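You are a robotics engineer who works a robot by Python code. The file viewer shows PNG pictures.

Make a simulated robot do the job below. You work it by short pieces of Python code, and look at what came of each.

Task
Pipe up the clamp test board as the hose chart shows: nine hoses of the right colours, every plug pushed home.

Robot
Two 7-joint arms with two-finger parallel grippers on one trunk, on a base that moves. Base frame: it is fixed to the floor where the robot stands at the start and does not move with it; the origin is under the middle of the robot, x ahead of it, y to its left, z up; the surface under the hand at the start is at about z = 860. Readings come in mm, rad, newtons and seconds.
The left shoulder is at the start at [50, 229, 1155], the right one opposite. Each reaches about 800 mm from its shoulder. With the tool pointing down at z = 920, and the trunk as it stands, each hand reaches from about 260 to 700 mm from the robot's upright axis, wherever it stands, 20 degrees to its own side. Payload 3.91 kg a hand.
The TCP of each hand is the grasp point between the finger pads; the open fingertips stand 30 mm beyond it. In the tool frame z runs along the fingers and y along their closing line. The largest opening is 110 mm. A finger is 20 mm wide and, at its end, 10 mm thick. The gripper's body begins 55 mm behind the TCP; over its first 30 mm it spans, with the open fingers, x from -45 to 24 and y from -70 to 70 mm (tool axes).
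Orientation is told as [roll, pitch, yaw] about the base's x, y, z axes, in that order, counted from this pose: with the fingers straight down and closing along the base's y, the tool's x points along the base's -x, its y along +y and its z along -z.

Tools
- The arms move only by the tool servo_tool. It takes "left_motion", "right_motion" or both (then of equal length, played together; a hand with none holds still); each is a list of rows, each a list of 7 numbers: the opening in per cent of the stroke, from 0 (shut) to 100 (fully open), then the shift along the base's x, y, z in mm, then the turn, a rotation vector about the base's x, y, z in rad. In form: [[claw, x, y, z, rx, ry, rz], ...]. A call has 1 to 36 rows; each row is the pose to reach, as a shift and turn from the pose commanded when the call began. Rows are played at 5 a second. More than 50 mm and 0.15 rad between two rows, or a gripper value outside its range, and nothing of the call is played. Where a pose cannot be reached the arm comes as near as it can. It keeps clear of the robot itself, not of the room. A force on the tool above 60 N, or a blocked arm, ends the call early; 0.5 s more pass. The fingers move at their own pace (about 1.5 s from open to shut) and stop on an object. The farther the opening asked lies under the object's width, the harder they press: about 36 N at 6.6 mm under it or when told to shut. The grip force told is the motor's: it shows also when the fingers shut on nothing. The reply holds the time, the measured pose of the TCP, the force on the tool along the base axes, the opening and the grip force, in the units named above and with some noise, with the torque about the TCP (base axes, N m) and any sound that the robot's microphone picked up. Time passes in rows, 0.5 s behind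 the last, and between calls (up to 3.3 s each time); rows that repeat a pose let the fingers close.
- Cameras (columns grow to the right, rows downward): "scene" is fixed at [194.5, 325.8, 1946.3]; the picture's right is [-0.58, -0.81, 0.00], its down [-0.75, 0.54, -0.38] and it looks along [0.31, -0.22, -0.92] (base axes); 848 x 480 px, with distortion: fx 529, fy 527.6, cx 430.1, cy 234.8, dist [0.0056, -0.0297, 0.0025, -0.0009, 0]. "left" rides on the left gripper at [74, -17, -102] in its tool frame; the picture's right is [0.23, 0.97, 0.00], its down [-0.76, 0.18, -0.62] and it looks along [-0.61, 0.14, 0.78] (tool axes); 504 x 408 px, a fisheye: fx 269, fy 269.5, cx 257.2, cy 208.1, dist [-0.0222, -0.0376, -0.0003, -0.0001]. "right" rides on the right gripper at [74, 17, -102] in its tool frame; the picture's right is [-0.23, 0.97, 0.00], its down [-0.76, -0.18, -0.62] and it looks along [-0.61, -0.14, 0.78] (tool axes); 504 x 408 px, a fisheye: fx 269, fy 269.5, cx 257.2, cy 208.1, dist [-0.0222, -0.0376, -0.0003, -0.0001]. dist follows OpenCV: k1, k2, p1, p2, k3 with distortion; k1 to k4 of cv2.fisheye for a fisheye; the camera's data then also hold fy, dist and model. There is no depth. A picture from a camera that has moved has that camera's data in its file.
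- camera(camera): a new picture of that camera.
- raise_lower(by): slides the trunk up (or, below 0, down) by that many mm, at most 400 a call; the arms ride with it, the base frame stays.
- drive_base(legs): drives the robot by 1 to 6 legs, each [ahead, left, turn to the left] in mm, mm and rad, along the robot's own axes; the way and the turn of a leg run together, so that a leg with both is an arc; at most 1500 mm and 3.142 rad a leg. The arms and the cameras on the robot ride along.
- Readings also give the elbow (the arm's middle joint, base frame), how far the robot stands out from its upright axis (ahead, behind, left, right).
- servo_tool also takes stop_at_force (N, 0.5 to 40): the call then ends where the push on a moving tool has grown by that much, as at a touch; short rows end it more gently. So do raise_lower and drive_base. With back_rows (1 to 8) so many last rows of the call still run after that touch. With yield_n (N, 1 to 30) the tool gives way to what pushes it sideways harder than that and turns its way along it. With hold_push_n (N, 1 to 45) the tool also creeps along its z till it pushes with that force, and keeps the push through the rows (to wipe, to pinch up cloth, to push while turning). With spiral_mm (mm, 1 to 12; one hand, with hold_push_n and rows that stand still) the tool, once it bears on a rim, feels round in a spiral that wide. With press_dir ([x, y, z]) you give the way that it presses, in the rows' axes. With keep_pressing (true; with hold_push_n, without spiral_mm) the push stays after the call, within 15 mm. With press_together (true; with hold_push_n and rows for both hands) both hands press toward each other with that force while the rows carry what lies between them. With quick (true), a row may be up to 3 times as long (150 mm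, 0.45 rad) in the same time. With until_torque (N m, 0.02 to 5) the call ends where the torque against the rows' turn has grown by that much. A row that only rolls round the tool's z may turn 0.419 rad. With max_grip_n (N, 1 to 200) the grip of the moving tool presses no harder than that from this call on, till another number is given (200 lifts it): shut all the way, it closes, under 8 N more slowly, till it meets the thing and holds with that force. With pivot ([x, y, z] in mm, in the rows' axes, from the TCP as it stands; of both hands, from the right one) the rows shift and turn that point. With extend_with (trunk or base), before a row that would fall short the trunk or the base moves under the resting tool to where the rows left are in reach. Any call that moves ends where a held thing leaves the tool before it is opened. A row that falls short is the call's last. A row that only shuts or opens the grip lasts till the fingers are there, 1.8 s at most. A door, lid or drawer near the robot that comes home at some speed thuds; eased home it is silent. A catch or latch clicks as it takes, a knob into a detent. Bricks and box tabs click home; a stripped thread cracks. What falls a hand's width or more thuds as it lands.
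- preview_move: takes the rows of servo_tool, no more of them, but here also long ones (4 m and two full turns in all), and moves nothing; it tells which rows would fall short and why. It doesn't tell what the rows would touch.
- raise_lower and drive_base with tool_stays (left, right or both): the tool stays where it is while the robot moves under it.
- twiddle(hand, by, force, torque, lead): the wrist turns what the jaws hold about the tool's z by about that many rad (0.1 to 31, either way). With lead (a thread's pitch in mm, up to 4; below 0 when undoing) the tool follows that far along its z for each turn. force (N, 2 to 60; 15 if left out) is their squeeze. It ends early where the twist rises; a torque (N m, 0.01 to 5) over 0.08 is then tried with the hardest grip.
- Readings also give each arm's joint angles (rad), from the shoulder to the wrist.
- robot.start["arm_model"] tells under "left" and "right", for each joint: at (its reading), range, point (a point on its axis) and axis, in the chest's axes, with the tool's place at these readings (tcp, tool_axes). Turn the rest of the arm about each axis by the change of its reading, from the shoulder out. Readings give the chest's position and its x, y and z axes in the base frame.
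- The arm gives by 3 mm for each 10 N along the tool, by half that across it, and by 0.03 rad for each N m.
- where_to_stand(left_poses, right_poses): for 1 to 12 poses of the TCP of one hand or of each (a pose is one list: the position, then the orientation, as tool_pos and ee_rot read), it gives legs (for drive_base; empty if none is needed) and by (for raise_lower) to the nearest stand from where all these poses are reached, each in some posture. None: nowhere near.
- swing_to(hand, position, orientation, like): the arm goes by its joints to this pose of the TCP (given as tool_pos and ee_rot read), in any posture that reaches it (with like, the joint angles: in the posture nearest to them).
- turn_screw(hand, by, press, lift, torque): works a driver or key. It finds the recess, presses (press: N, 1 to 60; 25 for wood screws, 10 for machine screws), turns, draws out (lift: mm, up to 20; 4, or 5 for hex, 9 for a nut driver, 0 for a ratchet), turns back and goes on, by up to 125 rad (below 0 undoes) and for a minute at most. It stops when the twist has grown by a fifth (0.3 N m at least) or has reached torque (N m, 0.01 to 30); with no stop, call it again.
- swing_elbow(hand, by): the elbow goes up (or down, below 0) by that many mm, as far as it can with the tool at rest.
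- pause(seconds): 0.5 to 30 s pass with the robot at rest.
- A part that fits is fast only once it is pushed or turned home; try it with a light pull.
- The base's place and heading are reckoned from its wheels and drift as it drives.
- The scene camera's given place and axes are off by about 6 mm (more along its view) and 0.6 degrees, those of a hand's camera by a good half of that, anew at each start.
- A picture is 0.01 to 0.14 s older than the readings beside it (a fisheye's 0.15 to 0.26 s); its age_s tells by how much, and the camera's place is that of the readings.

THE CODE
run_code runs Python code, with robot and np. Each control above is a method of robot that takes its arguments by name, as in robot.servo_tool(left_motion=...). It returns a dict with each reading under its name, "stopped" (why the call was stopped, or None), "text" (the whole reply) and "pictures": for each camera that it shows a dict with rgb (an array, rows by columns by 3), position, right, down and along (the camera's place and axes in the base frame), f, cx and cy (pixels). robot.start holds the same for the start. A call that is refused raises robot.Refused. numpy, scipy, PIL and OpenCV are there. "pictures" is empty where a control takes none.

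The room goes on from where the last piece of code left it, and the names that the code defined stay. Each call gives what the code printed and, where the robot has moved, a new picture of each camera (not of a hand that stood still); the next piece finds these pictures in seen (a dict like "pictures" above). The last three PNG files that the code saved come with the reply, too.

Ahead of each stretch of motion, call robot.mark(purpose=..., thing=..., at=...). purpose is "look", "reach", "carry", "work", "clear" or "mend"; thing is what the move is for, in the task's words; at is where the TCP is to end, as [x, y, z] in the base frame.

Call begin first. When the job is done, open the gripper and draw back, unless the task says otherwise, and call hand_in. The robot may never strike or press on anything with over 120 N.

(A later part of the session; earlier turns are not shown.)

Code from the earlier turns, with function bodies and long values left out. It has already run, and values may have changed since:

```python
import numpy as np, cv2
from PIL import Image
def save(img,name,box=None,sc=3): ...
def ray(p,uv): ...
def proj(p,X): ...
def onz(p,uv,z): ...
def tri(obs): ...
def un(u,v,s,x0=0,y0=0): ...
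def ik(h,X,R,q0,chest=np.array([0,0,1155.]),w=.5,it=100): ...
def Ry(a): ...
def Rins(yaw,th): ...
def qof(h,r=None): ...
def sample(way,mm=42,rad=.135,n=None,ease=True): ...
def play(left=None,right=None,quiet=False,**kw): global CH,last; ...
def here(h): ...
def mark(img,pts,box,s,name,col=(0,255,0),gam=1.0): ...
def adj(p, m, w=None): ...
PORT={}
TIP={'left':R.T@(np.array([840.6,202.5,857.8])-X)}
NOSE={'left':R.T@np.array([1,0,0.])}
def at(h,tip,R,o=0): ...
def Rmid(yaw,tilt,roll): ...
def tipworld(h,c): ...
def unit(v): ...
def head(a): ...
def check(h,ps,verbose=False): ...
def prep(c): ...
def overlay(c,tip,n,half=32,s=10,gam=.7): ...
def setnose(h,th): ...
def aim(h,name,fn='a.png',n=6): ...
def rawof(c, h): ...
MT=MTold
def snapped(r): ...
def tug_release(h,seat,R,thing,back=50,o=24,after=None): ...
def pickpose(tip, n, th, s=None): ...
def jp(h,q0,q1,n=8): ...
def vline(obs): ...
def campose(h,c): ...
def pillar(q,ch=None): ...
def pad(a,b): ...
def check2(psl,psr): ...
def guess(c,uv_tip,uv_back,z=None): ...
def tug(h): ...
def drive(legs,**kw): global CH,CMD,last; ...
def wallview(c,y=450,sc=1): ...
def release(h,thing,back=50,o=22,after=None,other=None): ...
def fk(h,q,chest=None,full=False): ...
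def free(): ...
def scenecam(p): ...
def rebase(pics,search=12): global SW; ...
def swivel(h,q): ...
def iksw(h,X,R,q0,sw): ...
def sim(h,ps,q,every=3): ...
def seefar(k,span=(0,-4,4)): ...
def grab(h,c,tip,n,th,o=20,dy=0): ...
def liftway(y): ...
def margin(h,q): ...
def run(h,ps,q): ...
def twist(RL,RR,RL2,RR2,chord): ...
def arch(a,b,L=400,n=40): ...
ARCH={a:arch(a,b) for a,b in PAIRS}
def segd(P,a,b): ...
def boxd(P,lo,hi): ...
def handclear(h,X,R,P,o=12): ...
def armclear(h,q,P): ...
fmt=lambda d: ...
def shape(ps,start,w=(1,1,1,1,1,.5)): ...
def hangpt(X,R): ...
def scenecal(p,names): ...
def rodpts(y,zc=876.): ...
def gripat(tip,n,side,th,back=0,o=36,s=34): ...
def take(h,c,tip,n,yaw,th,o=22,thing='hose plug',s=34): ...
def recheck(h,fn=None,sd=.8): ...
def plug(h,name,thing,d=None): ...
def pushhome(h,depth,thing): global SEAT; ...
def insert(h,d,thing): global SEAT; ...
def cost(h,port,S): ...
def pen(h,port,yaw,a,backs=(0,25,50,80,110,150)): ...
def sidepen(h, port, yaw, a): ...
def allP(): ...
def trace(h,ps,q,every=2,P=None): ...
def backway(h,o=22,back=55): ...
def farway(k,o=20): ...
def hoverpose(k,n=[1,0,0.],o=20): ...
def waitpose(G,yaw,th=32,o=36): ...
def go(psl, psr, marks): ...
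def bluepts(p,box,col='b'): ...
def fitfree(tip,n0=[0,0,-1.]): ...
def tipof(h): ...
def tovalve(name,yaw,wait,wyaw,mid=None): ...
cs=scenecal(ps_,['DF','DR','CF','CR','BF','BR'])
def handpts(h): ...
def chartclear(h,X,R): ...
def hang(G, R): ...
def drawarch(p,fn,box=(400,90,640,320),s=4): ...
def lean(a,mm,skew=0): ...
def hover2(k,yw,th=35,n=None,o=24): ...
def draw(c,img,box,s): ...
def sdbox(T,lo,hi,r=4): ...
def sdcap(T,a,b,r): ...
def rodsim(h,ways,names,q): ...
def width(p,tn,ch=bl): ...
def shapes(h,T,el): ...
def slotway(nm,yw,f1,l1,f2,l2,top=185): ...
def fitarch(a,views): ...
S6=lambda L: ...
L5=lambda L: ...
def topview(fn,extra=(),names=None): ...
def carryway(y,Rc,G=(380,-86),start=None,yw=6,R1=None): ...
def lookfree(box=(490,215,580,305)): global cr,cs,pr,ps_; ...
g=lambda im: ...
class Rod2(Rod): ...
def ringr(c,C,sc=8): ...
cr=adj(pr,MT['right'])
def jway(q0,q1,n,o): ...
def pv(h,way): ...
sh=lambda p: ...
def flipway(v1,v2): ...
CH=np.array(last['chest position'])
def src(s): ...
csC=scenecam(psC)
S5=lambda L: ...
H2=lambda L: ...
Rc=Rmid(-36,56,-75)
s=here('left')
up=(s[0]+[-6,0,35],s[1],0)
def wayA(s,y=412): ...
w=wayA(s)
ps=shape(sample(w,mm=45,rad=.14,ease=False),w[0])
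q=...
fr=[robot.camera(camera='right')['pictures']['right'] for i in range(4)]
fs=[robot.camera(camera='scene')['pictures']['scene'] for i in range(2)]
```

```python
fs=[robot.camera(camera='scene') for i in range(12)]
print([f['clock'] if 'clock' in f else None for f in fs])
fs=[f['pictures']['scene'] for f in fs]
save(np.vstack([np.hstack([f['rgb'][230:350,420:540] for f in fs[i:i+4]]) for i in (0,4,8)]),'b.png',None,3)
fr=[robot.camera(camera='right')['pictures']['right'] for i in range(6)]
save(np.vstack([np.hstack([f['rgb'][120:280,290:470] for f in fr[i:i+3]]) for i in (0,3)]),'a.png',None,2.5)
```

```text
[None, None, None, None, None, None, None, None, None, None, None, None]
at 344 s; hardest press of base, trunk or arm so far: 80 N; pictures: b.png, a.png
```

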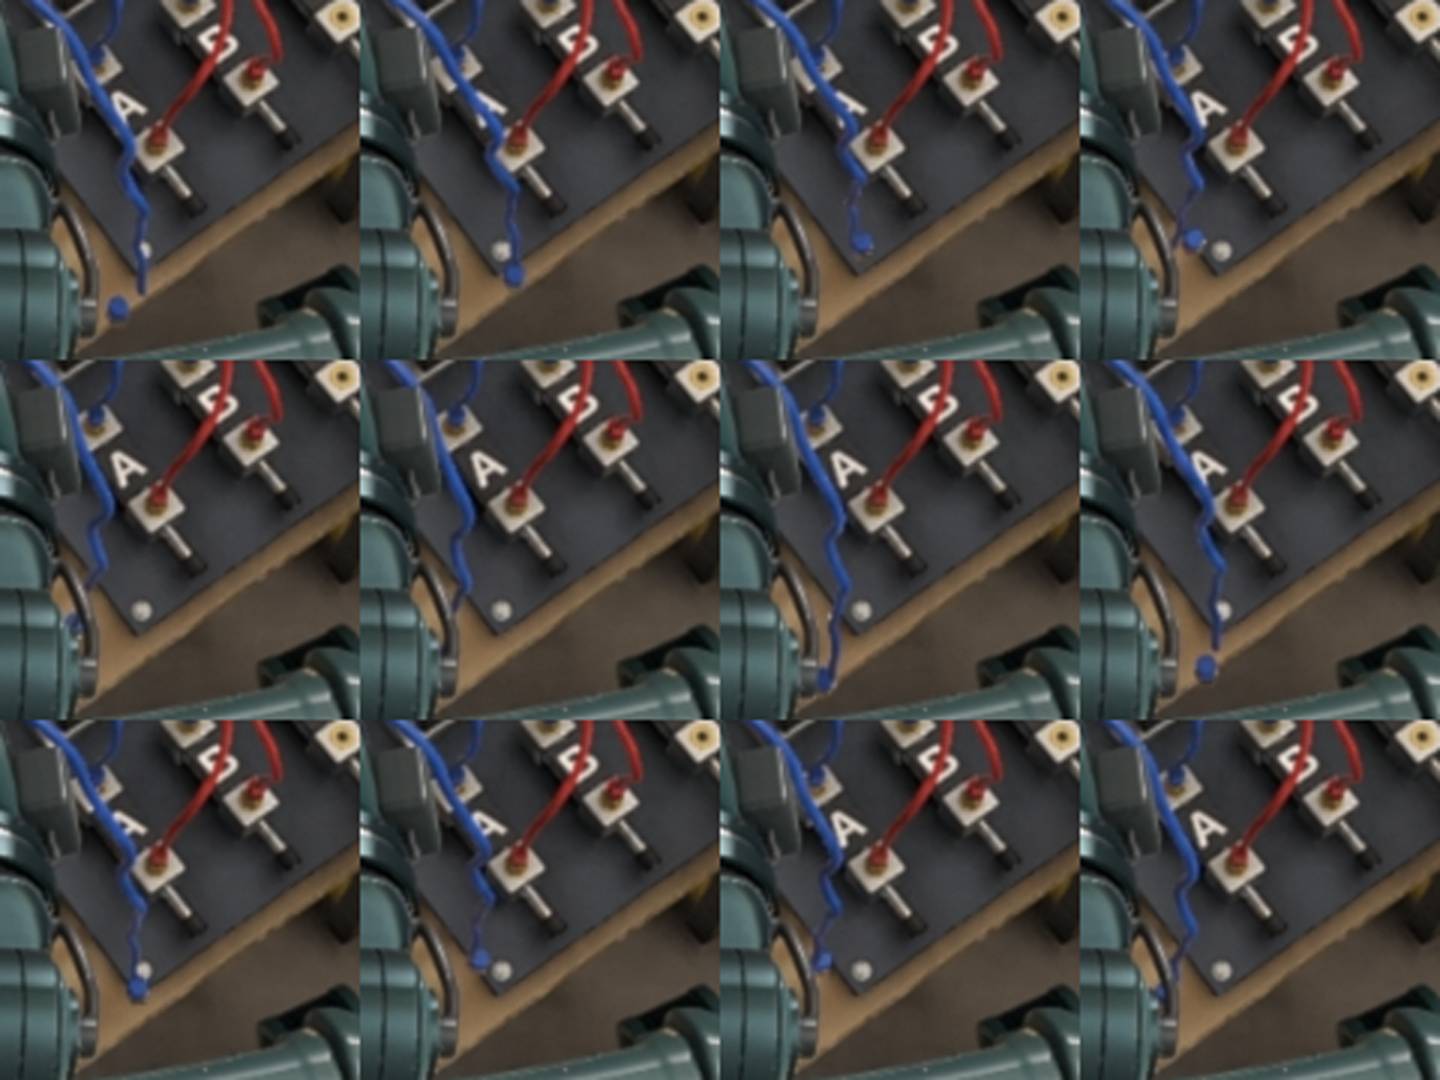

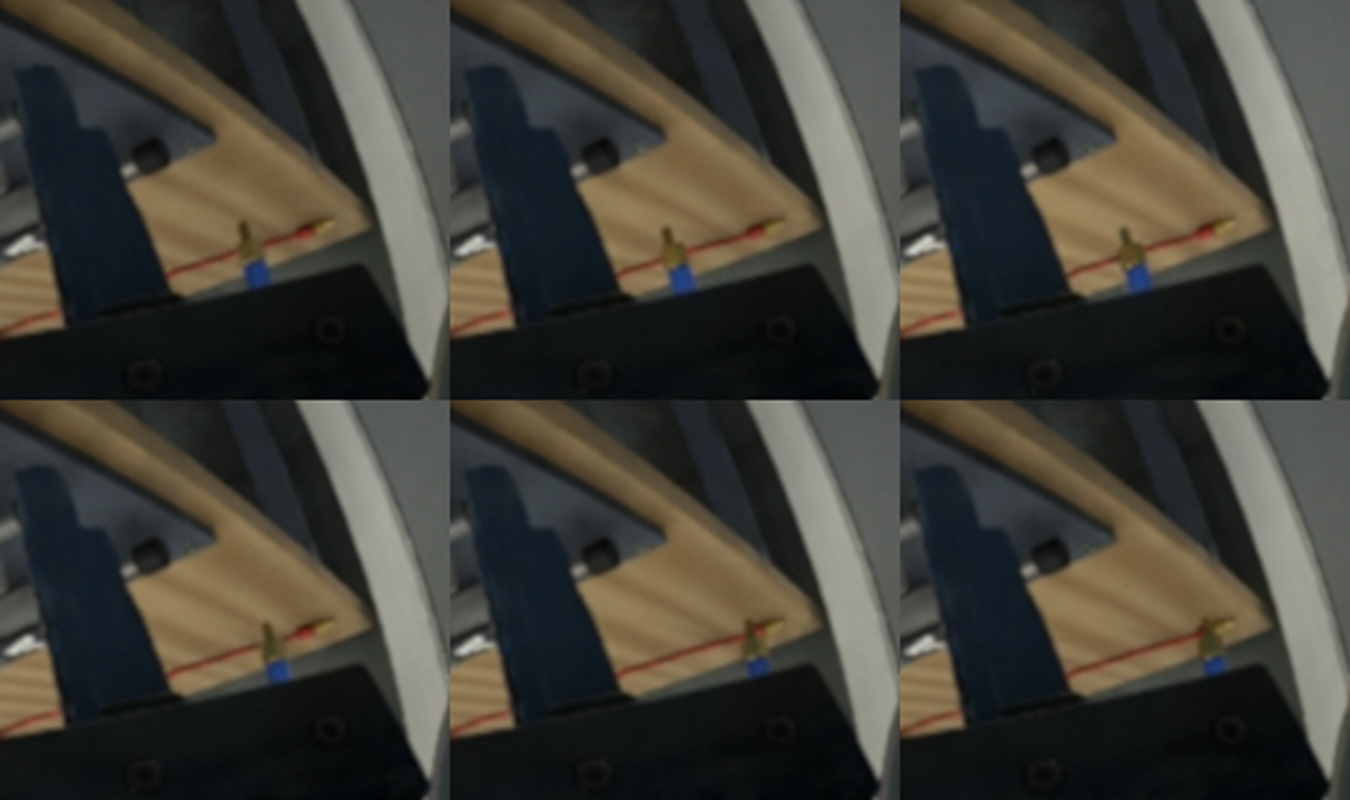

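```python
cR=adj(fr[0],MT['right'])
print(onz(csC,[un(112,278,3,420,230),un(155,275,3,420,230),un(113,238,3,420,230),un(105,318,3,420,230)],945.))
for u,v in [(218,228),(265,225),(312,222)]:
    d=ray(cR,un(u,v,2.5,290,120));p=cR['position'];print(p+d*(135-p[1])/d[1])
fr=[robot.camera(camera='right')['pictures']['right'] for i in range(6)]
save(np.vstack([np.hstack([f['rgb'][120:280,290:470] for f in fr[i:i+3]]) for i in (0,3)]),'a.png',None,2.5)
```

```text
[[354.97 138.89 945.  ]
 [340.37 115.23 945.  ]
 [375.65 122.51 945.  ]
 [336.95 158.04 945.  ]]
[382.45 135.   896.58]
[354.   135.   904.89]
[326.64 135.   912.93]
at 348 s; hardest press of base, trunk or arm so far: 80 N; pictures: a.png
```

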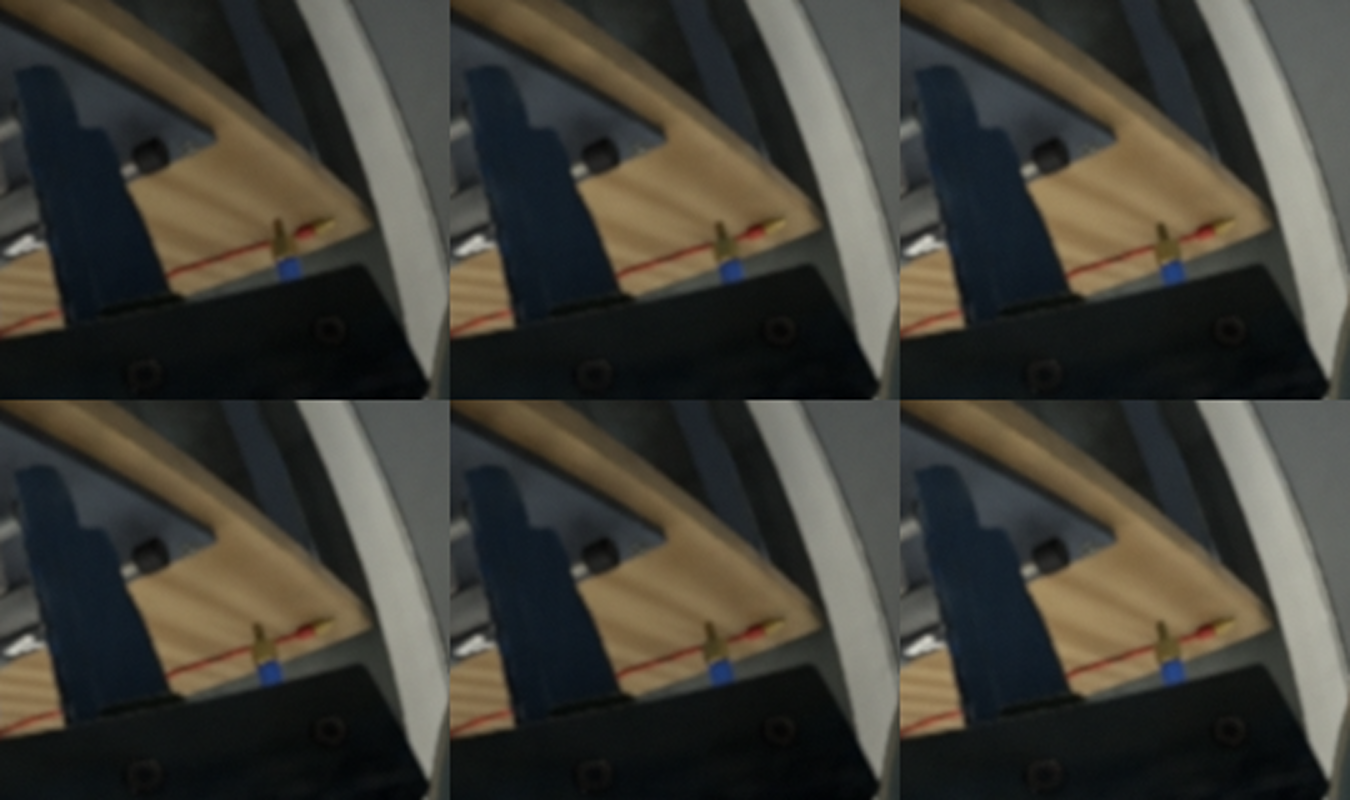

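```python
print(len(ARCH['2R']))
for Rc_ in [(-36,56,-75),(-20,56,-75),(-45,52,-75),(-30,56,-60)]:
    print(Rc_,[round(twist(Rmid(*Rc_),Rins(50,32),Rins(yl,35),Rins(yr,32),47)) for yl,yr in [(-70,15),(-60,15),(-70,25),(-50,30),(-85,10)]])
P=allP()
for nm in ('1R','1F'):
  for yl in (-40,-50,-60,-70,-80,-90,-100):
    out=[]
    for dz in (60,12,-12):
        X,R,_=at('left',PORT[nm]+[0,0,dz],Rins(yl,35));d=handclear('left',X,R,P);k=min(d,key=d.get);out.append('%s %.0f chart %.0f'%(k,d[k]-3,chartclear('left',X,R)))
    print(nm,yl,out)
TIPR=TIP['right'];print(TIPR)
for nm in ('CR','CF'):
  for yr in (0,10,15,20,25,30,40):
    out=[]
    for dz in (25,12,-12):
        X,R,_=at('right',PORT[nm]+[0,0,dz],Rins(yr,32));d=handclear('right',X,R,P);k=min(d,key=d.get);out.append('%s %.0f'%(k,d[k]-3))
    print(nm,yr,out)
```

```text
45
(-36, 56, -75) [-92, -82, -82, -57, -112]
(-20, 56, -75) [-76, -66, -66, -41, -96]
(-45, 52, -75) [-95, -85, -85, -60, -115]
(-30, 56, -60) [-97, -87, -87, -62, -117]
1R -40 ['body 5 chart 75', 'body 6 chart 59', 'body 15 chart 51']
1R -50 ['body 18 chart 74', 'body 14 chart 57', 'body 22 chart 49']
1R -60 ['body 28 chart 72', 'body 22 chart 56', 'body 30 chart 48']
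1R -70 ['body 36 chart 72', 'body 30 chart 56', 'body 38 chart 48']
1R -80 ['body 43 chart 69', 'body 38 chart 53', 'body 46 chart 45']
1R -90 ['fing 47 chart 57', 'body 47 chart 41', 'fing 50 chart 33']
1R -100 ['fing 50 chart 47', 'fing 50 chart 30', 'fing 49 chart 22']
1F -40 ['body -8 chart 108', 'body -7 chart 92', 'neck 3 chart 84']
1F -50 ['body -6 chart 107', 'body -7 chart 90', 'body 2 chart 82']
1F -60 ['body 3 chart 105', 'body -2 chart 89', 'body 10 chart 81']
1F -70 ['body 12 chart 105', 'body 5 chart 89', 'body 15 chart 81']
1F -80 ['body 21 chart 102', 'body 12 chart 86', 'body 20 chart 78']
1F -90 ['body 29 chart 90', 'body 21 chart 74', 'body 30 chart 66']
1F -100 ['body 35 chart 80', 'body 29 chart 63', 'body 40 chart 55']
[18.59  0.   52.72]
CR 0 ['body -2', 'body -7', 'body -2']
CR 10 ['body -8', 'body -5', 'body 6']
CR 15 ['body -10', 'body -4', 'body 2']
CR 20 ['body -12', 'body -7', 'body -3']
CR 25 ['body -12', 'body -8', 'body 2']
CR 30 ['body -12', 'body -5', 'neck 4']
CR 40 ['body -7', 'neck -7', 'neck -8']
CF 0 ['body 40', 'body 33', 'body 25']
CF 10 ['body 32', 'body 27', 'body 23']
CF 15 ['body 27', 'body 24', 'body 22']
CF 20 ['body 24', 'body 21', 'body 21']
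CF 25 ['body 22', 'body 20', 'body 20']
CF 30 ['body 20', 'body 19', 'body 18']
CF 40 ['body 16', 'body 14', 'body 9']
at 348 s; hardest press of base, trunk or arm so far: 80 N; pictures: none, as the robot has not moved
```

```python
Rc=Rmid(-30,57,-76);R1=Rmid(-31,60,-78)
w2=[here('left'),hang([338,50,905],R1),hang([338,-35,905],Rc),hang([350,-80,892],Rc),hang([365,-89,847],Rc)]
ps2=shape(sample(w2,mm=30,rad=.14,ease=False),w2[0])
for X,R,o in ps2: print(hangpt(X,R).round(),end=' ')
if check('left',ps2):
    robot.mark(purpose='carry',thing='blue hose (V1 rear to clamp C rear)',at=list(map(float,ps2[-1][0])))
    r=play(left=ps2+[ps2[-1]])
    lookfree()
```

```text
[344. 125. 900.] [343. 114. 901.] [342.  98. 902.] [341.  76. 903.] [339.  49. 904.] [338.  19. 905.] [340. -10. 903.] [343. -36. 898.] [348. -56. 887.] [353. -72. 876.] [358. -82. 866.] [362. -87. 856.] [364. -89. 849.] [365. -89. 847.] left 14 rows; err 0.0 pillar 151 elbow z min 1086 end q [ 2.09  1.11 -0.78  2.08 -1.43  1.83  2.62] el [ 377.  245. 1123.] | every row is in reach
t 351.3 stopped: None
left [ 463.3  -27.9 1245.7] F [-0.5, -0.4, -1.3] T [0.04, -0.02, 0.0] w 11.9 g 36.1 q [ 2.23  1.15 -0.95  2.09 -1.4   1.75  2.62] el [ 360.  257. 1131.]
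  >> left joints allow a turn about the tool's z of: [5.585, -0.349]
  >> hardest press of base, trunk or arm so far: 80 N
  >> stops so far: 1
cal ['CR'] [ 0.24 -0.47  0.15 -0.17 -0.38 -0.83] rms px 0.04
at 352 s; hardest press of base, trunk or arm so far: 80 N; pictures: scene, left, a.png, b.png
```

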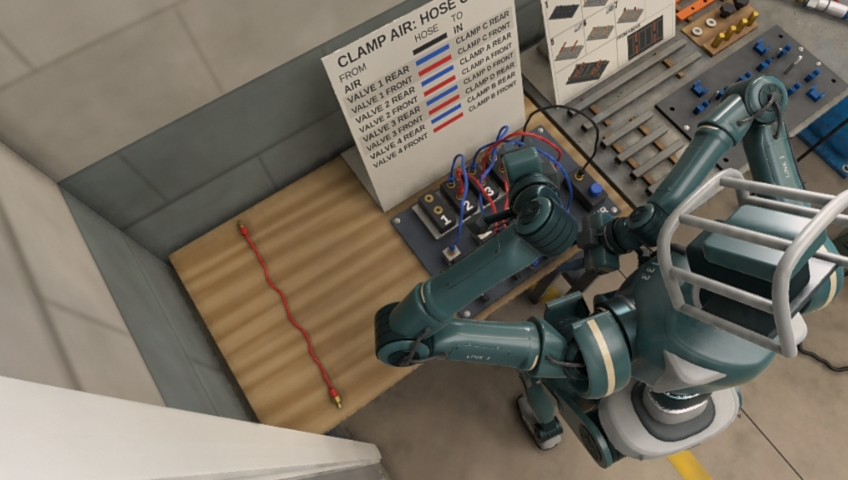

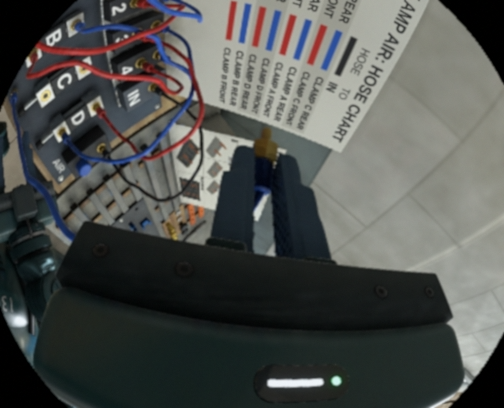

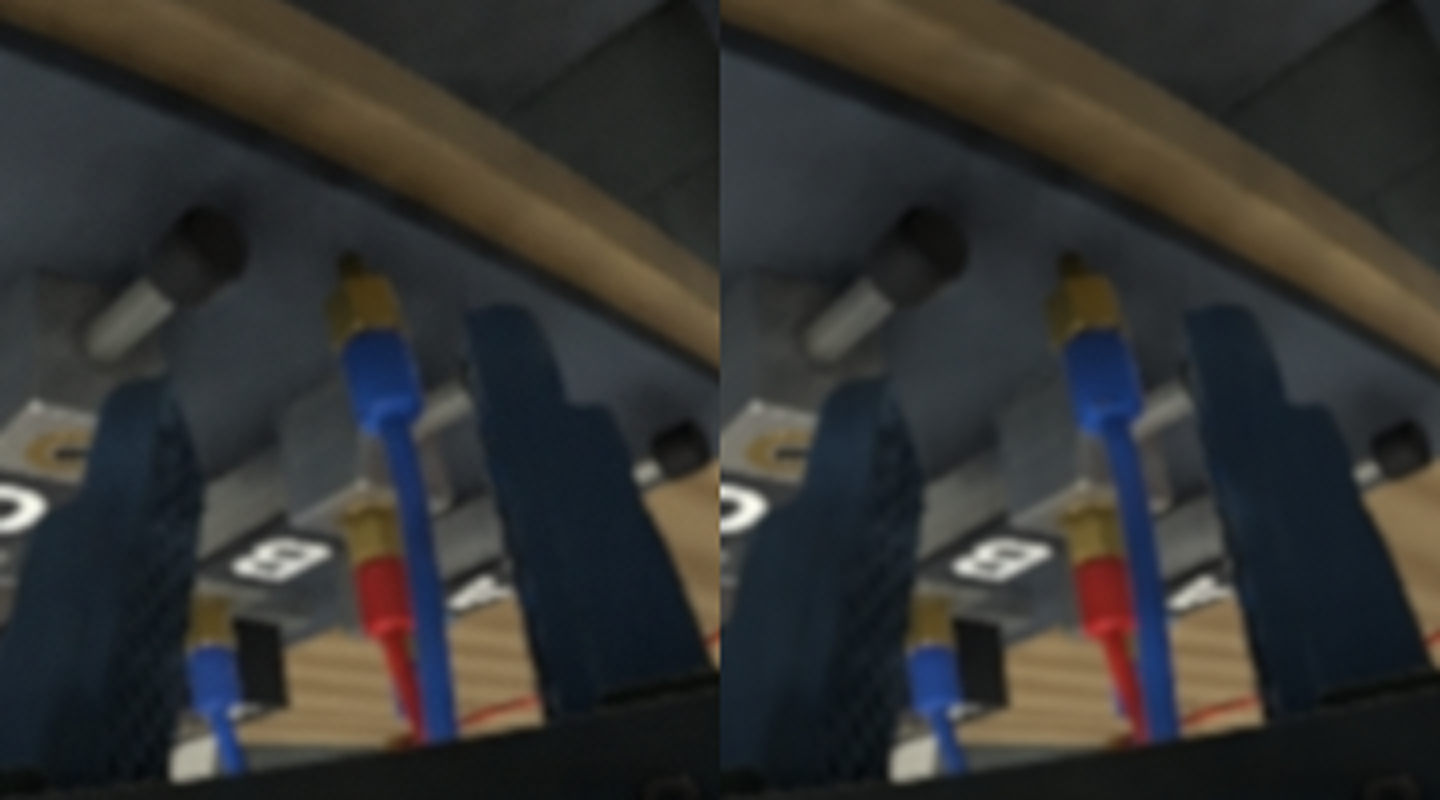

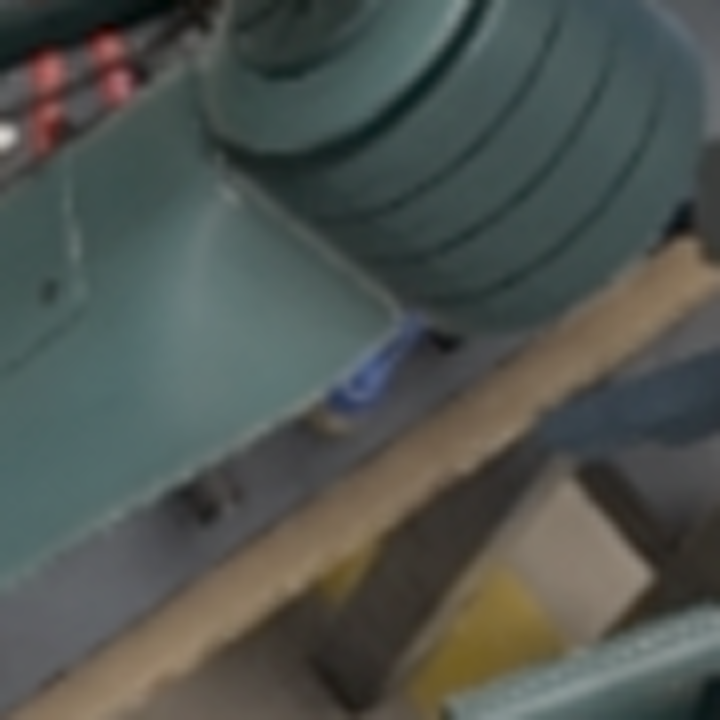

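```python
lookfree()
tip=np.ravel(onz(cr,[un(1072-720,262,4,180,70)],860.));print(tip)
print(tri([(cr,un(1103-720,385,4,180,70)),(cs,un(358,388,8,490,215))]))
t,n=fitfree(tip)
```

```text
cal ['CR'] [ 0.24 -0.47  0.15 -0.17 -0.38 -0.83] rms px 0.04
[374.6  -77.49 860.  ]
(array([369.02, -80.84, 893.98]), [0.0, 0.0])
plug [371.4  -81.78 861.74] [0.082, -0.016, -0.997] score 94
at 352 s; hardest press of base, trunk or arm so far: 80 N; pictures: b.png, a.png
```

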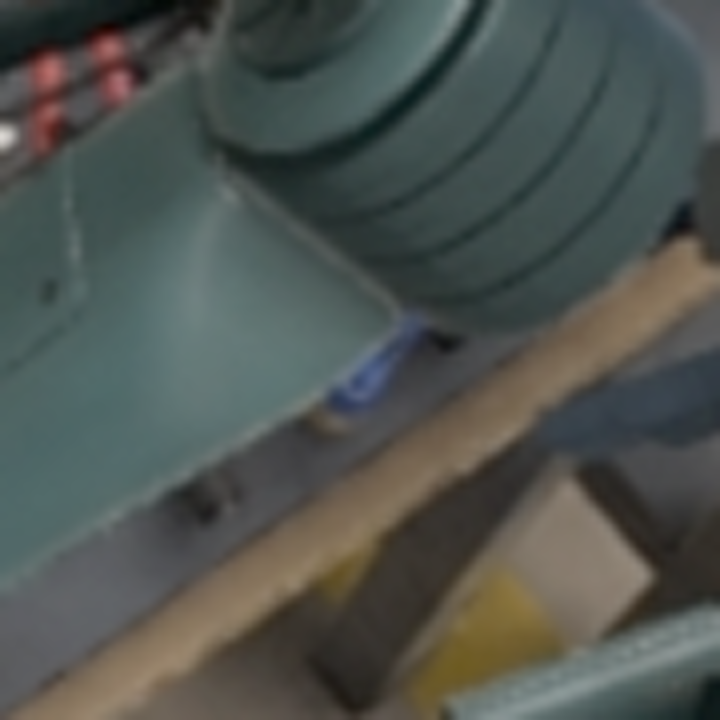

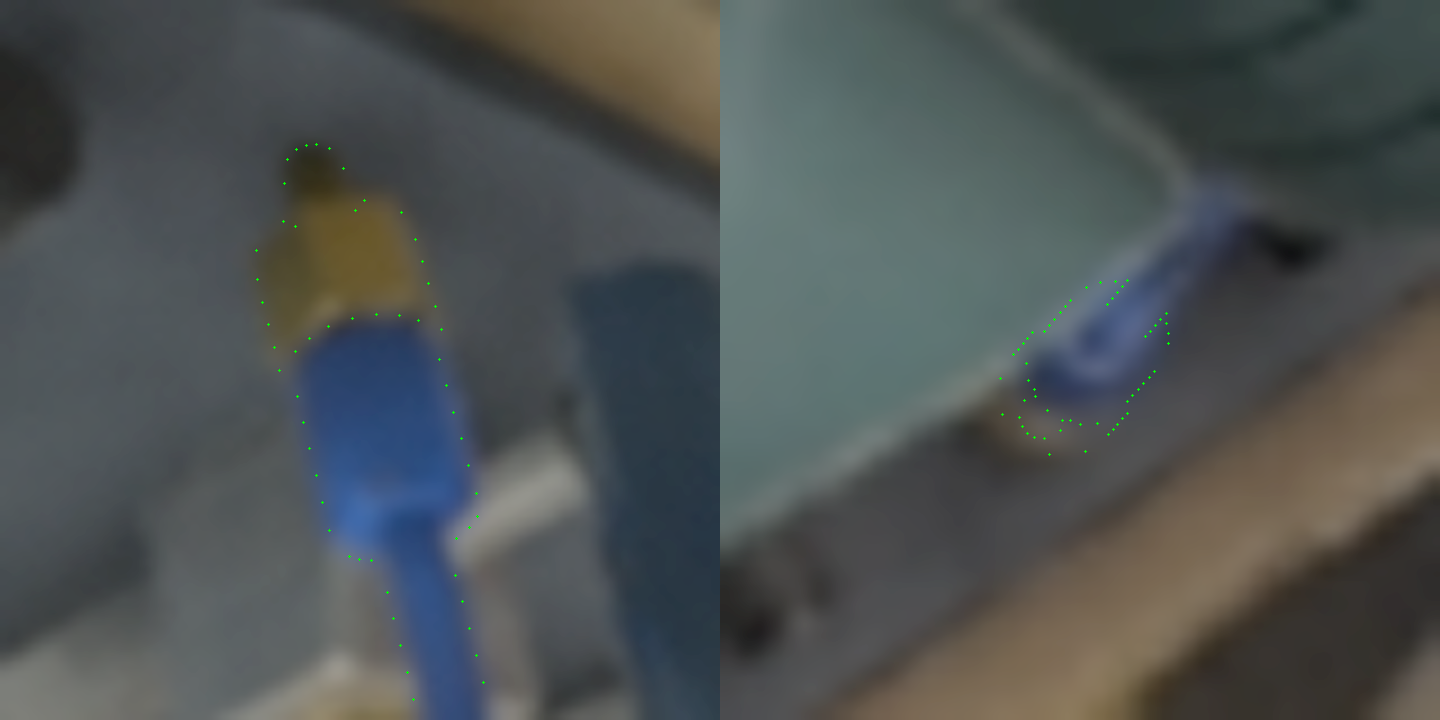

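```python
tt=t+unit(t-cr['position'])*2.6;print(tt)
Xg,Rg,_=gripat(tt,n,head(50),32,s=35)
res=pv('right',[here('right'),(Xg,Rg,24)]);print(res,handclear('right',Xg,Rg,allP(),26))
if res=='ok': pic=take('right',cr,tt,n,50,32,24,'blue hose (V1 rear to clamp C rear)',s=35)
print(TIP['right'],NOSE['right'])
```

```text
[372.83 -80.21 860.24]
ok {'fing': np.float64(53.52730002919383), 'body': np.float64(62.73553080656638), 'neck': np.float64(88.27174556643317), 'cam': np.float64(138.54622923567553)}
move [ 26.47  44.62 -32.78] turn [-0.73 -4.78 -1.48]
None [359.8, -88.8, 911.9] [0.4, 0.1, 0.1]
t 355.7 stopped: None
right [359.7 -88.9 911.9] F [0.5, -0.6, -0.1] T [-0.02, -0.05, 0.0] w 11.9 g 36.3 q [ 2.   -0.12 -1.68  2.09 -1.9   1.02 -1.9 ] el [ 347. -445. 1163.]
  >> right joints allow a turn about the tool's z of: [0.175, -1.222]
  >> hardest press of base, trunk or arm so far: 80 N
  >> stops so far: 1
in hand [17.33 -0.57 52.57] angle 31.6 ny 0.009 shift [-0.22 -0.57  0.89] score 33.0
[17.33  0.   52.57] [0.52 0.   0.85]
at 356 s; hardest press of base, trunk or arm so far: 80 N; pictures: scene, right, a.png
```

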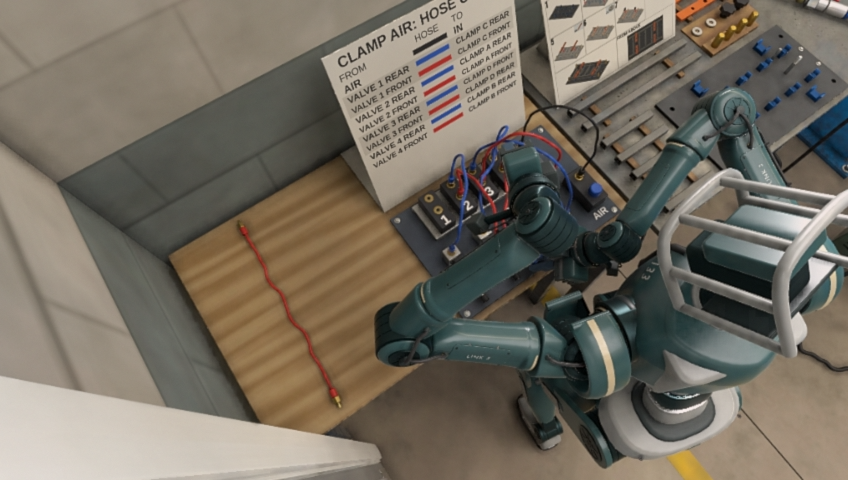

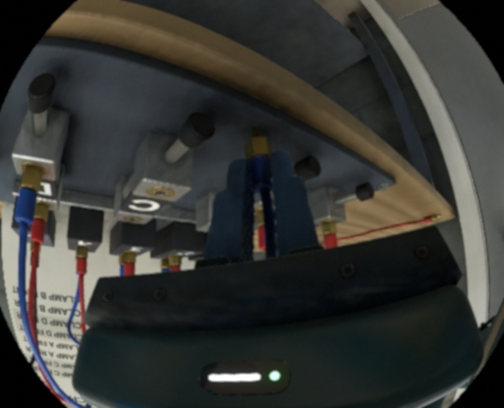

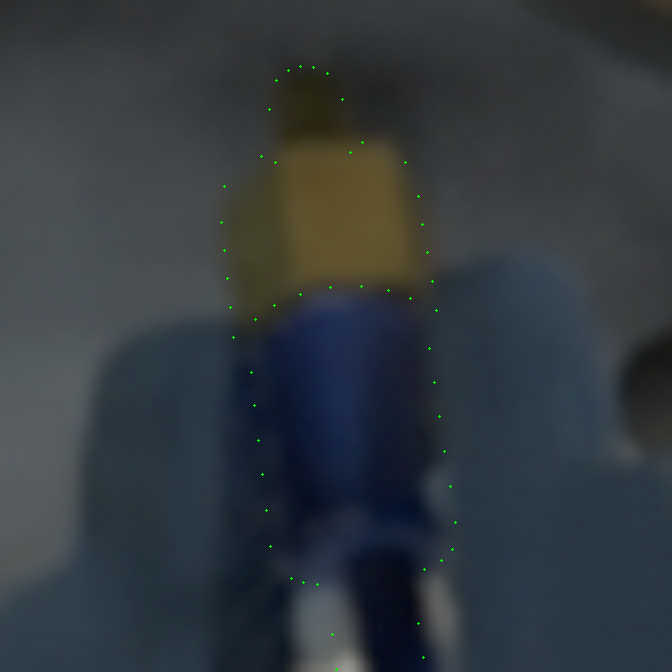

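```python
thR=np.degrees(np.arctan2(NOSE['right'][0],NOSE['right'][2]));thL=35.
def ways1(nl,nr,yl=-72,yr=10):
    wl=[here('left'),at('left',[545,-15,1215],Rmid(-42,52,-62)),at('left',[598,16,1175],Rmid(-60,43,-36)),at('left',PORT[nl]+[0,10,185],Rmid(yl,37,-10)),at('left',PORT[nl]+[0,4,75],Rins(yl,thL)),at('left',PORT[nl]+[0,0,12],Rins(yl,thL))]
    t0=tipof('right')
    wr=[here('right'),at('right',t0+[2,-6,32],Rins(47,thR)),at('right',[395,-106,914],Rins(34,thR))]+([at('right',[445,-121,911],Rins(yr+6,thR))] if nr=='CR' else [])+[at('right',PORT[nr]+[0,0,12],Rins(yr,thR))]
    return wl,wr
wl,wr=ways1('1R','CR')
psl=sample(wl,mm=36,rad=.125);psr=sample(wr,mm=20,rad=.1)
print(len(psl),len(psr))
ql=trace('left',psl,qof('left'),1);qr=trace('right',psr,qof('right'),1)
a,b=pad(psl,psr)
for (X,R,_),(X2,R2,_) in zip(a,b):
    tl=X+R@(TIP['left']-48*NOSE['left']);tr=X2+R2@(TIP['right']-48*NOSE['right']);print((X+R@TIP['left']).round(),(R@NOSE['left']).round(2),'tails %.0f'%np.linalg.norm(tl-tr),'tip-arch %.0f'%np.linalg.norm(allP()-(X+R@TIP['left']),axis=1).min(),'chart %.0f'%chartclear('left',X,R))
check2(psl,psr)
```

```text
14 11
  0 [ 478.  -19. 1248.] [ 2.19  1.18 -0.95  2.01 -1.36  1.73  2.55] e0 m0.28 dq0.07 el [ 358.  260. 1126.] up 143
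  1 [ 502.   -4. 1252.] [ 2.15  1.19 -0.95  1.88 -1.31  1.71  2.47] e0 m0.29 dq0.13 el [ 359.  262. 1119.] up 142
  2 [ 526.   10. 1250.] [ 2.12  1.18 -0.97  1.75 -1.27  1.73  2.42] e0 m0.27 dq0.13 el [ 364.  259. 1117.] up 140
  3 [ 550.   23. 1240.] [ 2.08  1.17 -0.99  1.63 -1.23  1.76  2.38] e0 m0.25 dq0.12 el [ 370.  255. 1115.] up 137
  4 [ 571.   33. 1227.] [ 2.04  1.15 -1.02  1.53 -1.2   1.79  2.35] e0 m0.22 dq0.11 el [ 375.  252. 1112.] fing 132
  5 [ 587.   38. 1210.] [ 2.01  1.14 -1.04  1.46 -1.18  1.81  2.37] e0 m0.20 dq0.07 el [ 381.  249. 1109.] fing 123
  6 [ 601.   42. 1184.] [ 1.96  1.15 -1.08  1.42 -1.16  1.81  2.41] e0 m0.20 dq0.05 el [ 383.  249. 1102.] fing 106
  7 [ 610.   45. 1154.] [ 1.91  1.17 -1.11  1.42 -1.14  1.79  2.46] e0 m0.22 dq0.06 el [ 382.  252. 1092.] fing 87
  8 [ 612.   44. 1120.] [ 1.84  1.22 -1.13  1.49 -1.13  1.73  2.5 ] e0 m0.28 dq0.07 el [ 374.  261. 1080.] fing 65
  9 [ 613.   42. 1086.] [ 1.78  1.27 -1.16  1.57 -1.13  1.65  2.53] e0 m0.36 dq0.08 el [ 364.  270. 1069.] fing 51
  10 [ 614.   39. 1052.] [ 1.72  1.32 -1.2   1.63 -1.14  1.57  2.56] e0 m0.44 dq0.08 el [ 354.  277. 1060.] fing 50
  11 [ 614.   37. 1018.] [ 1.65  1.36 -1.23  1.69 -1.15  1.48  2.56] e0 m0.44 dq0.09 el [ 345.  283. 1052.] body 38
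  12 [614.  34. 984.] [ 1.59  1.39 -1.27  1.74 -1.16  1.38  2.53] e0 m0.47 dq0.09 el [ 337.  288. 1046.] body 28
  13 [614.  34. 972.] [ 1.57  1.4  -1.28  1.75 -1.16  1.35  2.52] e0 m0.48 dq0.03 el [ 335.  290. 1044.] body 32
  0 [362. -90. 924.] [ 2.   -0.11 -1.65  2.07 -1.84  1.03 -1.93] e0 m0.29 dq0.06 el [ 346. -447. 1166.] fing 50
  1 [366. -93. 942.] [ 2.01 -0.08 -1.6   2.04 -1.73  1.06 -1.97] e0 m0.32 dq0.11 el [ 344. -456. 1169.] fing 51
  2 [ 372. -100.  957.] [ 2.04 -0.06 -1.57  2.03 -1.68  1.1  -1.93] e0 m0.34 dq0.05 el [ 339. -460. 1178.] fing 47
  3 [ 379. -109.  966.] [ 2.07 -0.05 -1.56  2.02 -1.66  1.14 -1.86] e0 m0.35 dq0.07 el [ 335. -462. 1186.] fing 46
  4 [ 389. -115.  968.] [ 2.08 -0.05 -1.57  2.   -1.66  1.17 -1.79] e0 m0.35 dq0.07 el [ 333. -461. 1190.] body 40
  5 [ 401. -120.  967.] [ 2.09 -0.06 -1.59  1.97 -1.66  1.19 -1.72] e0 m0.34 dq0.07 el [ 332. -457. 1192.] body 29
  6 [ 416. -123.  966.] [ 2.1  -0.08 -1.61  1.92 -1.66  1.22 -1.67] e0 m0.32 dq0.05 el [ 332. -452. 1192.] body 18
  7 [ 435. -125.  965.] [ 2.1  -0.1  -1.64  1.86 -1.66  1.24 -1.63] e0 m0.30 dq0.07 el [ 334. -445. 1191.] body 9
  8 [ 454. -124.  963.] [ 2.09 -0.12 -1.66  1.79 -1.66  1.24 -1.64] e0 m0.28 dq0.07 el [ 336. -440. 1187.] body 2
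  9 [ 472. -124.  961.] [ 2.07 -0.14 -1.68  1.72 -1.66  1.24 -1.66] e0 m0.26 dq0.07 el [ 339. -435. 1183.] body -4
  10 [ 479. -124.  960.] [ 2.07 -0.15 -1.68  1.7  -1.66  1.24 -1.67] e0 m0.26 dq0.03 el [ 340. -433. 1181.] body -5
[ 518.  -30. 1215.] [ 0.78  0.14 -0.61] tails 347 tip-arch 153 chart 273
[ 539.  -18. 1216.] [ 0.72  0.08 -0.69] tails 344 tip-arch 153 chart 251
[ 558.   -7. 1211.] [ 0.64  0.04 -0.77] tails 341 tip-arch 149 chart 228
[ 577.    5. 1198.] [ 0.55  0.02 -0.84] tails 339 tip-arch 141 chart 202
[ 593.   14. 1182.] [ 0.45 -0.01 -0.9 ] tails 338 tip-arch 131 chart 179
[ 605.   19. 1163.] [ 0.34 -0.02 -0.94] tails 332 tip-arch 120 chart 158
[ 615.   24. 1136.] [ 0.24 -0.01 -0.97] tails 317 tip-arch 104 chart 137
[ 620.   26. 1104.] [ 0.14 -0.01 -0.99] tails 294 tip-arch 88 chart 120
[ 620.   26. 1071.] [ 0.08 -0.01 -1.  ] tails 265 tip-arch 76 chart 107
[ 620.   24. 1037.] [ 0.05 -0.   -1.  ] tails 236 tip-arch 74 chart 95
[ 620.   21. 1002.] [ 0.02 -0.   -1.  ] tails 214 tip-arch 66 chart 83
[619.  19. 968.] [-0.  0. -1.] tails 200 tip-arch 66 chart 71
[619.  17. 934.] [-0.  0. -1.] tails 191 tip-arch 61 chart 60
[619.  16. 922.] [-0.  0. -1.] tails 189 tip-arch 60 chart 56
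14 every row is in reach
at 356 s; hardest press of base, trunk or arm so far: 80 N; pictures: scene
```

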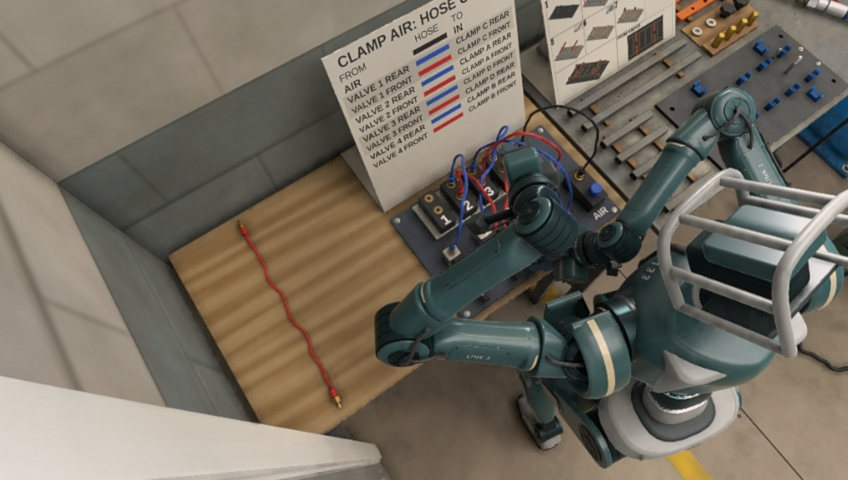

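```python
def ways1(nl,nr,yl=-72,yr=10):
    wl=[here('left'),at('left',[538,-20,1192],Rmid(-41,53,-64)),at('left',[PORT[nl][0]-24,15,1142],Rmid(-59,44,-38)),at('left',PORT[nl]+[0,12,160],Rmid(yl,37,-12)),at('left',PORT[nl]+[0,4,68],Rins(yl,thL)),at('left',PORT[nl]+[0,0,12],Rins(yl,thL))]
    t0=tipof('right')
    wr=[here('right'),at('right',t0+[2,-6,32],Rins(47,thR)),at('right',[395,-106,914],Rins(34,thR))]+([at('right',[445,-121,911],Rins(yr+6,thR))] if nr=='CR' else [])+[at('right',PORT[nr]+[0,0,12],Rins(yr,thR))]
    return wl,wr
wl,wr=ways1('1R','CR')
psl=sample(wl,mm=32,rad=.115);psr=sample(wr,mm=21,rad=.1)
a,b=pad(psl,psr)
print([int(np.linalg.norm(X+R@(TIP['left']-48*NOSE['left'])-X2-R2@(TIP['right']-48*NOSE['right']))) for (X,R,_),(X2,R2,_) in zip(a,b)])
if check2(psl,psr):
    robot.mark(purpose='carry',thing='blue hose (V1 rear to clamp C rear)',at=list(map(float,psl[-1][0])))
    r=play(psl+[psl[-1]],psr)
    if not r['stopped']:
        tl,nl_,iml=recheck('left');tr,nr_,imr=recheck('right')
        dl=aim('left','1R','a.png')[0];dr=aim('right','CR','b.png')[0]
        Image.fromarray(np.hstack([iml,imr])).save('c.png')
```

```text
[336, 321, 311, 308, 309, 305, 297, 282, 257, 230, 211, 198, 190, 188]
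14 every row is in reach
t 358.9 stopped: None
left [614.7  31.4 973.3] F [0.6, 0.4, 0.5] T [-0.01, -0.01, 0.03] w 11.9 g 36.2 q [ 1.56  1.39 -1.26  1.75 -1.17  1.36  2.54] el [ 338.  286. 1041.]
right [ 476.9 -123.7  959.5] F [0.3, 0.8, -0.1] T [0.0, 0.0, -0.03] w 11.8 g 36.3 q [ 2.08 -0.15 -1.69  1.7  -1.65  1.24 -1.67] el [ 337. -435. 1182.]
  >> left joints allow a turn about the tool's z of: [5.585, -0.349]
  >> right joints allow a turn about the tool's z of: [4.712, -1.222]
  >> hardest press of base, trunk or arm so far: 80 N
  >> stops so far: 1
in hand [13.83 -0.6  51.35] angle 35.2 ny 0.007 shift [ 0.07 -0.5  -0.12] score 37.5
in hand [17.15 -0.47 52.35] angle 31.7 ny 0.013 shift [-0.18 -0.47 -0.22] score 37.1
cal ['1R', '1F', 'CR', 'CF'] [-0.03 -1.26  1.03  0.39 -1.79 -1.04] rms px 0.10
port-tip [  0.52   4.64 -15.73] score 0.97 model [  0.64   4.64 -15.73] nose [-0.002, 0.004, -1.0] cam-CMD [-0.52 -3.57  2.73]
cal ['CR', 'CF'] [ 0.2  -1.37  0.03 -0.65 -0.06 -1.52] rms px 0.09
port-tip [  1.64   0.68 -11.9 ] score 0.92 model [  1.52   0.56 -11.9 ] nose [-0.003, -0.001, -1.0] cam-CMD [-1.58  1.1  -0.1 ]
at 359 s; hardest press of base, trunk or arm so far: 80 N; pictures: scene, right, left, a.png, b.png, c.png
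```

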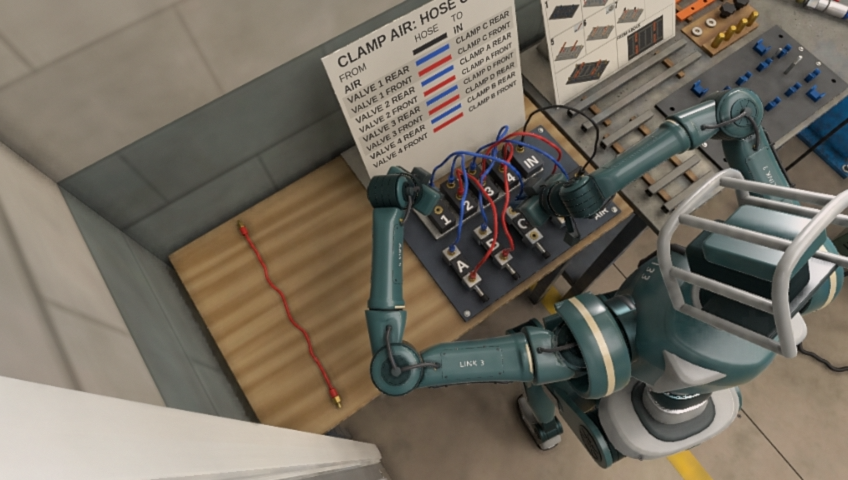

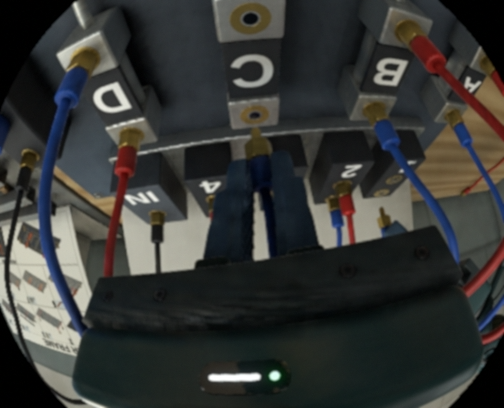

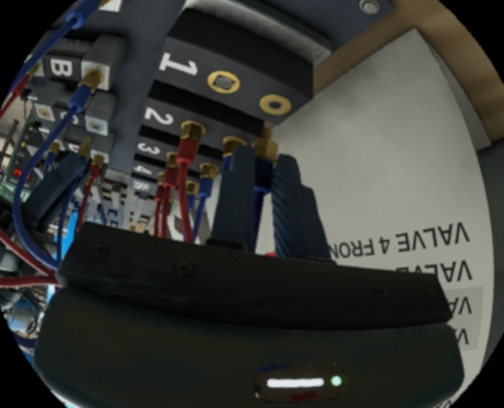

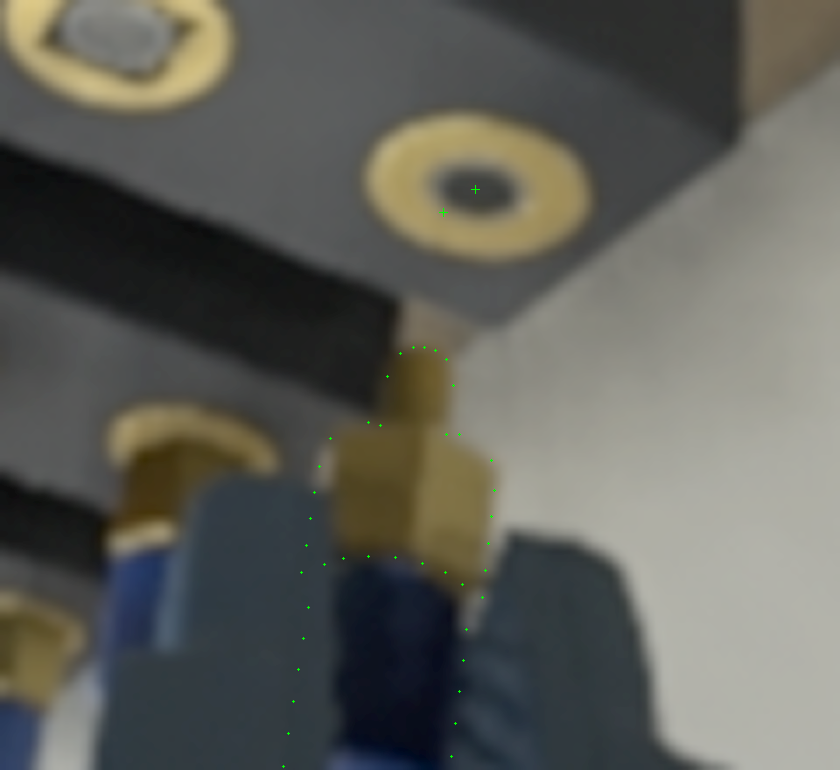

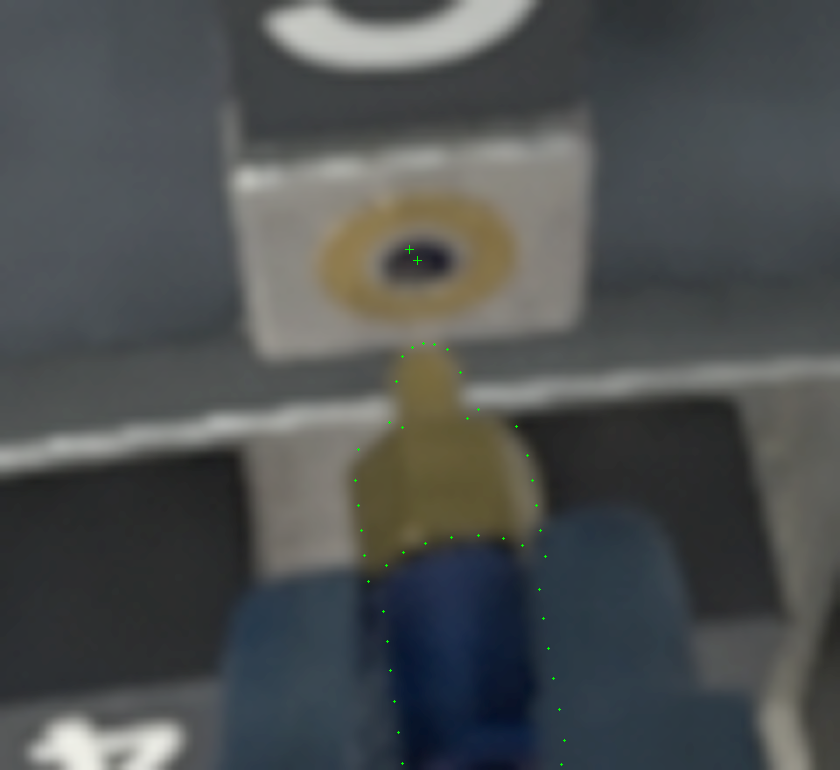

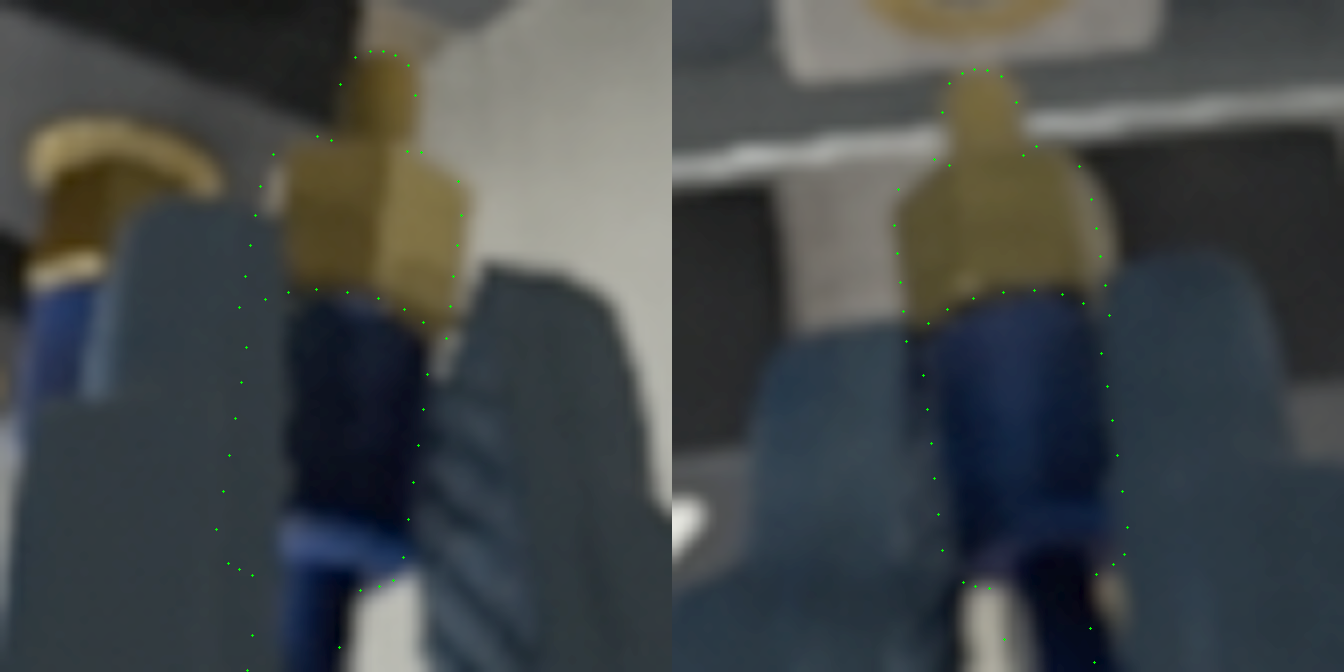

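```python
dl,pl,cl=aim('left','1R','a.png');dr,pr,cr=aim('right','CR','b.png')
tipL,RL=tipworld('left',cl);print(tipL)
Image.fromarray(np.hstack([overlay(cr,tipL,RL@NOSE['left'],30,10),mark(pl['rgb'],[proj(cl,PORT['1F'])],(194,52,254,112),10,None)])).save('c.png')
```

```text
cal ['1R', '1F', 'CR', 'CF'] [-0.03 -1.26  1.03  0.39 -1.79 -1.04] rms px 0.10
port-tip [  0.52   4.64 -15.73] score 0.97 model [  0.64   4.64 -15.73] nose [-0.002, 0.004, -1.0] cam-CMD [-0.52 -3.57  2.73]
cal ['CR', 'CF'] [ 0.2  -1.37  0.03 -0.65 -0.06 -1.52] rms px 0.09
port-tip [  1.64   0.68 -11.9 ] score 0.92 model [  1.52   0.56 -11.9 ] nose [-0.003, -0.001, -1.0] cam-CMD [-1.58  1.1  -0.1 ]
[618.59  11.63 926.12]
at 359 s; hardest press of base, trunk or arm so far: 80 N; pictures: a.png, b.png, c.png
```

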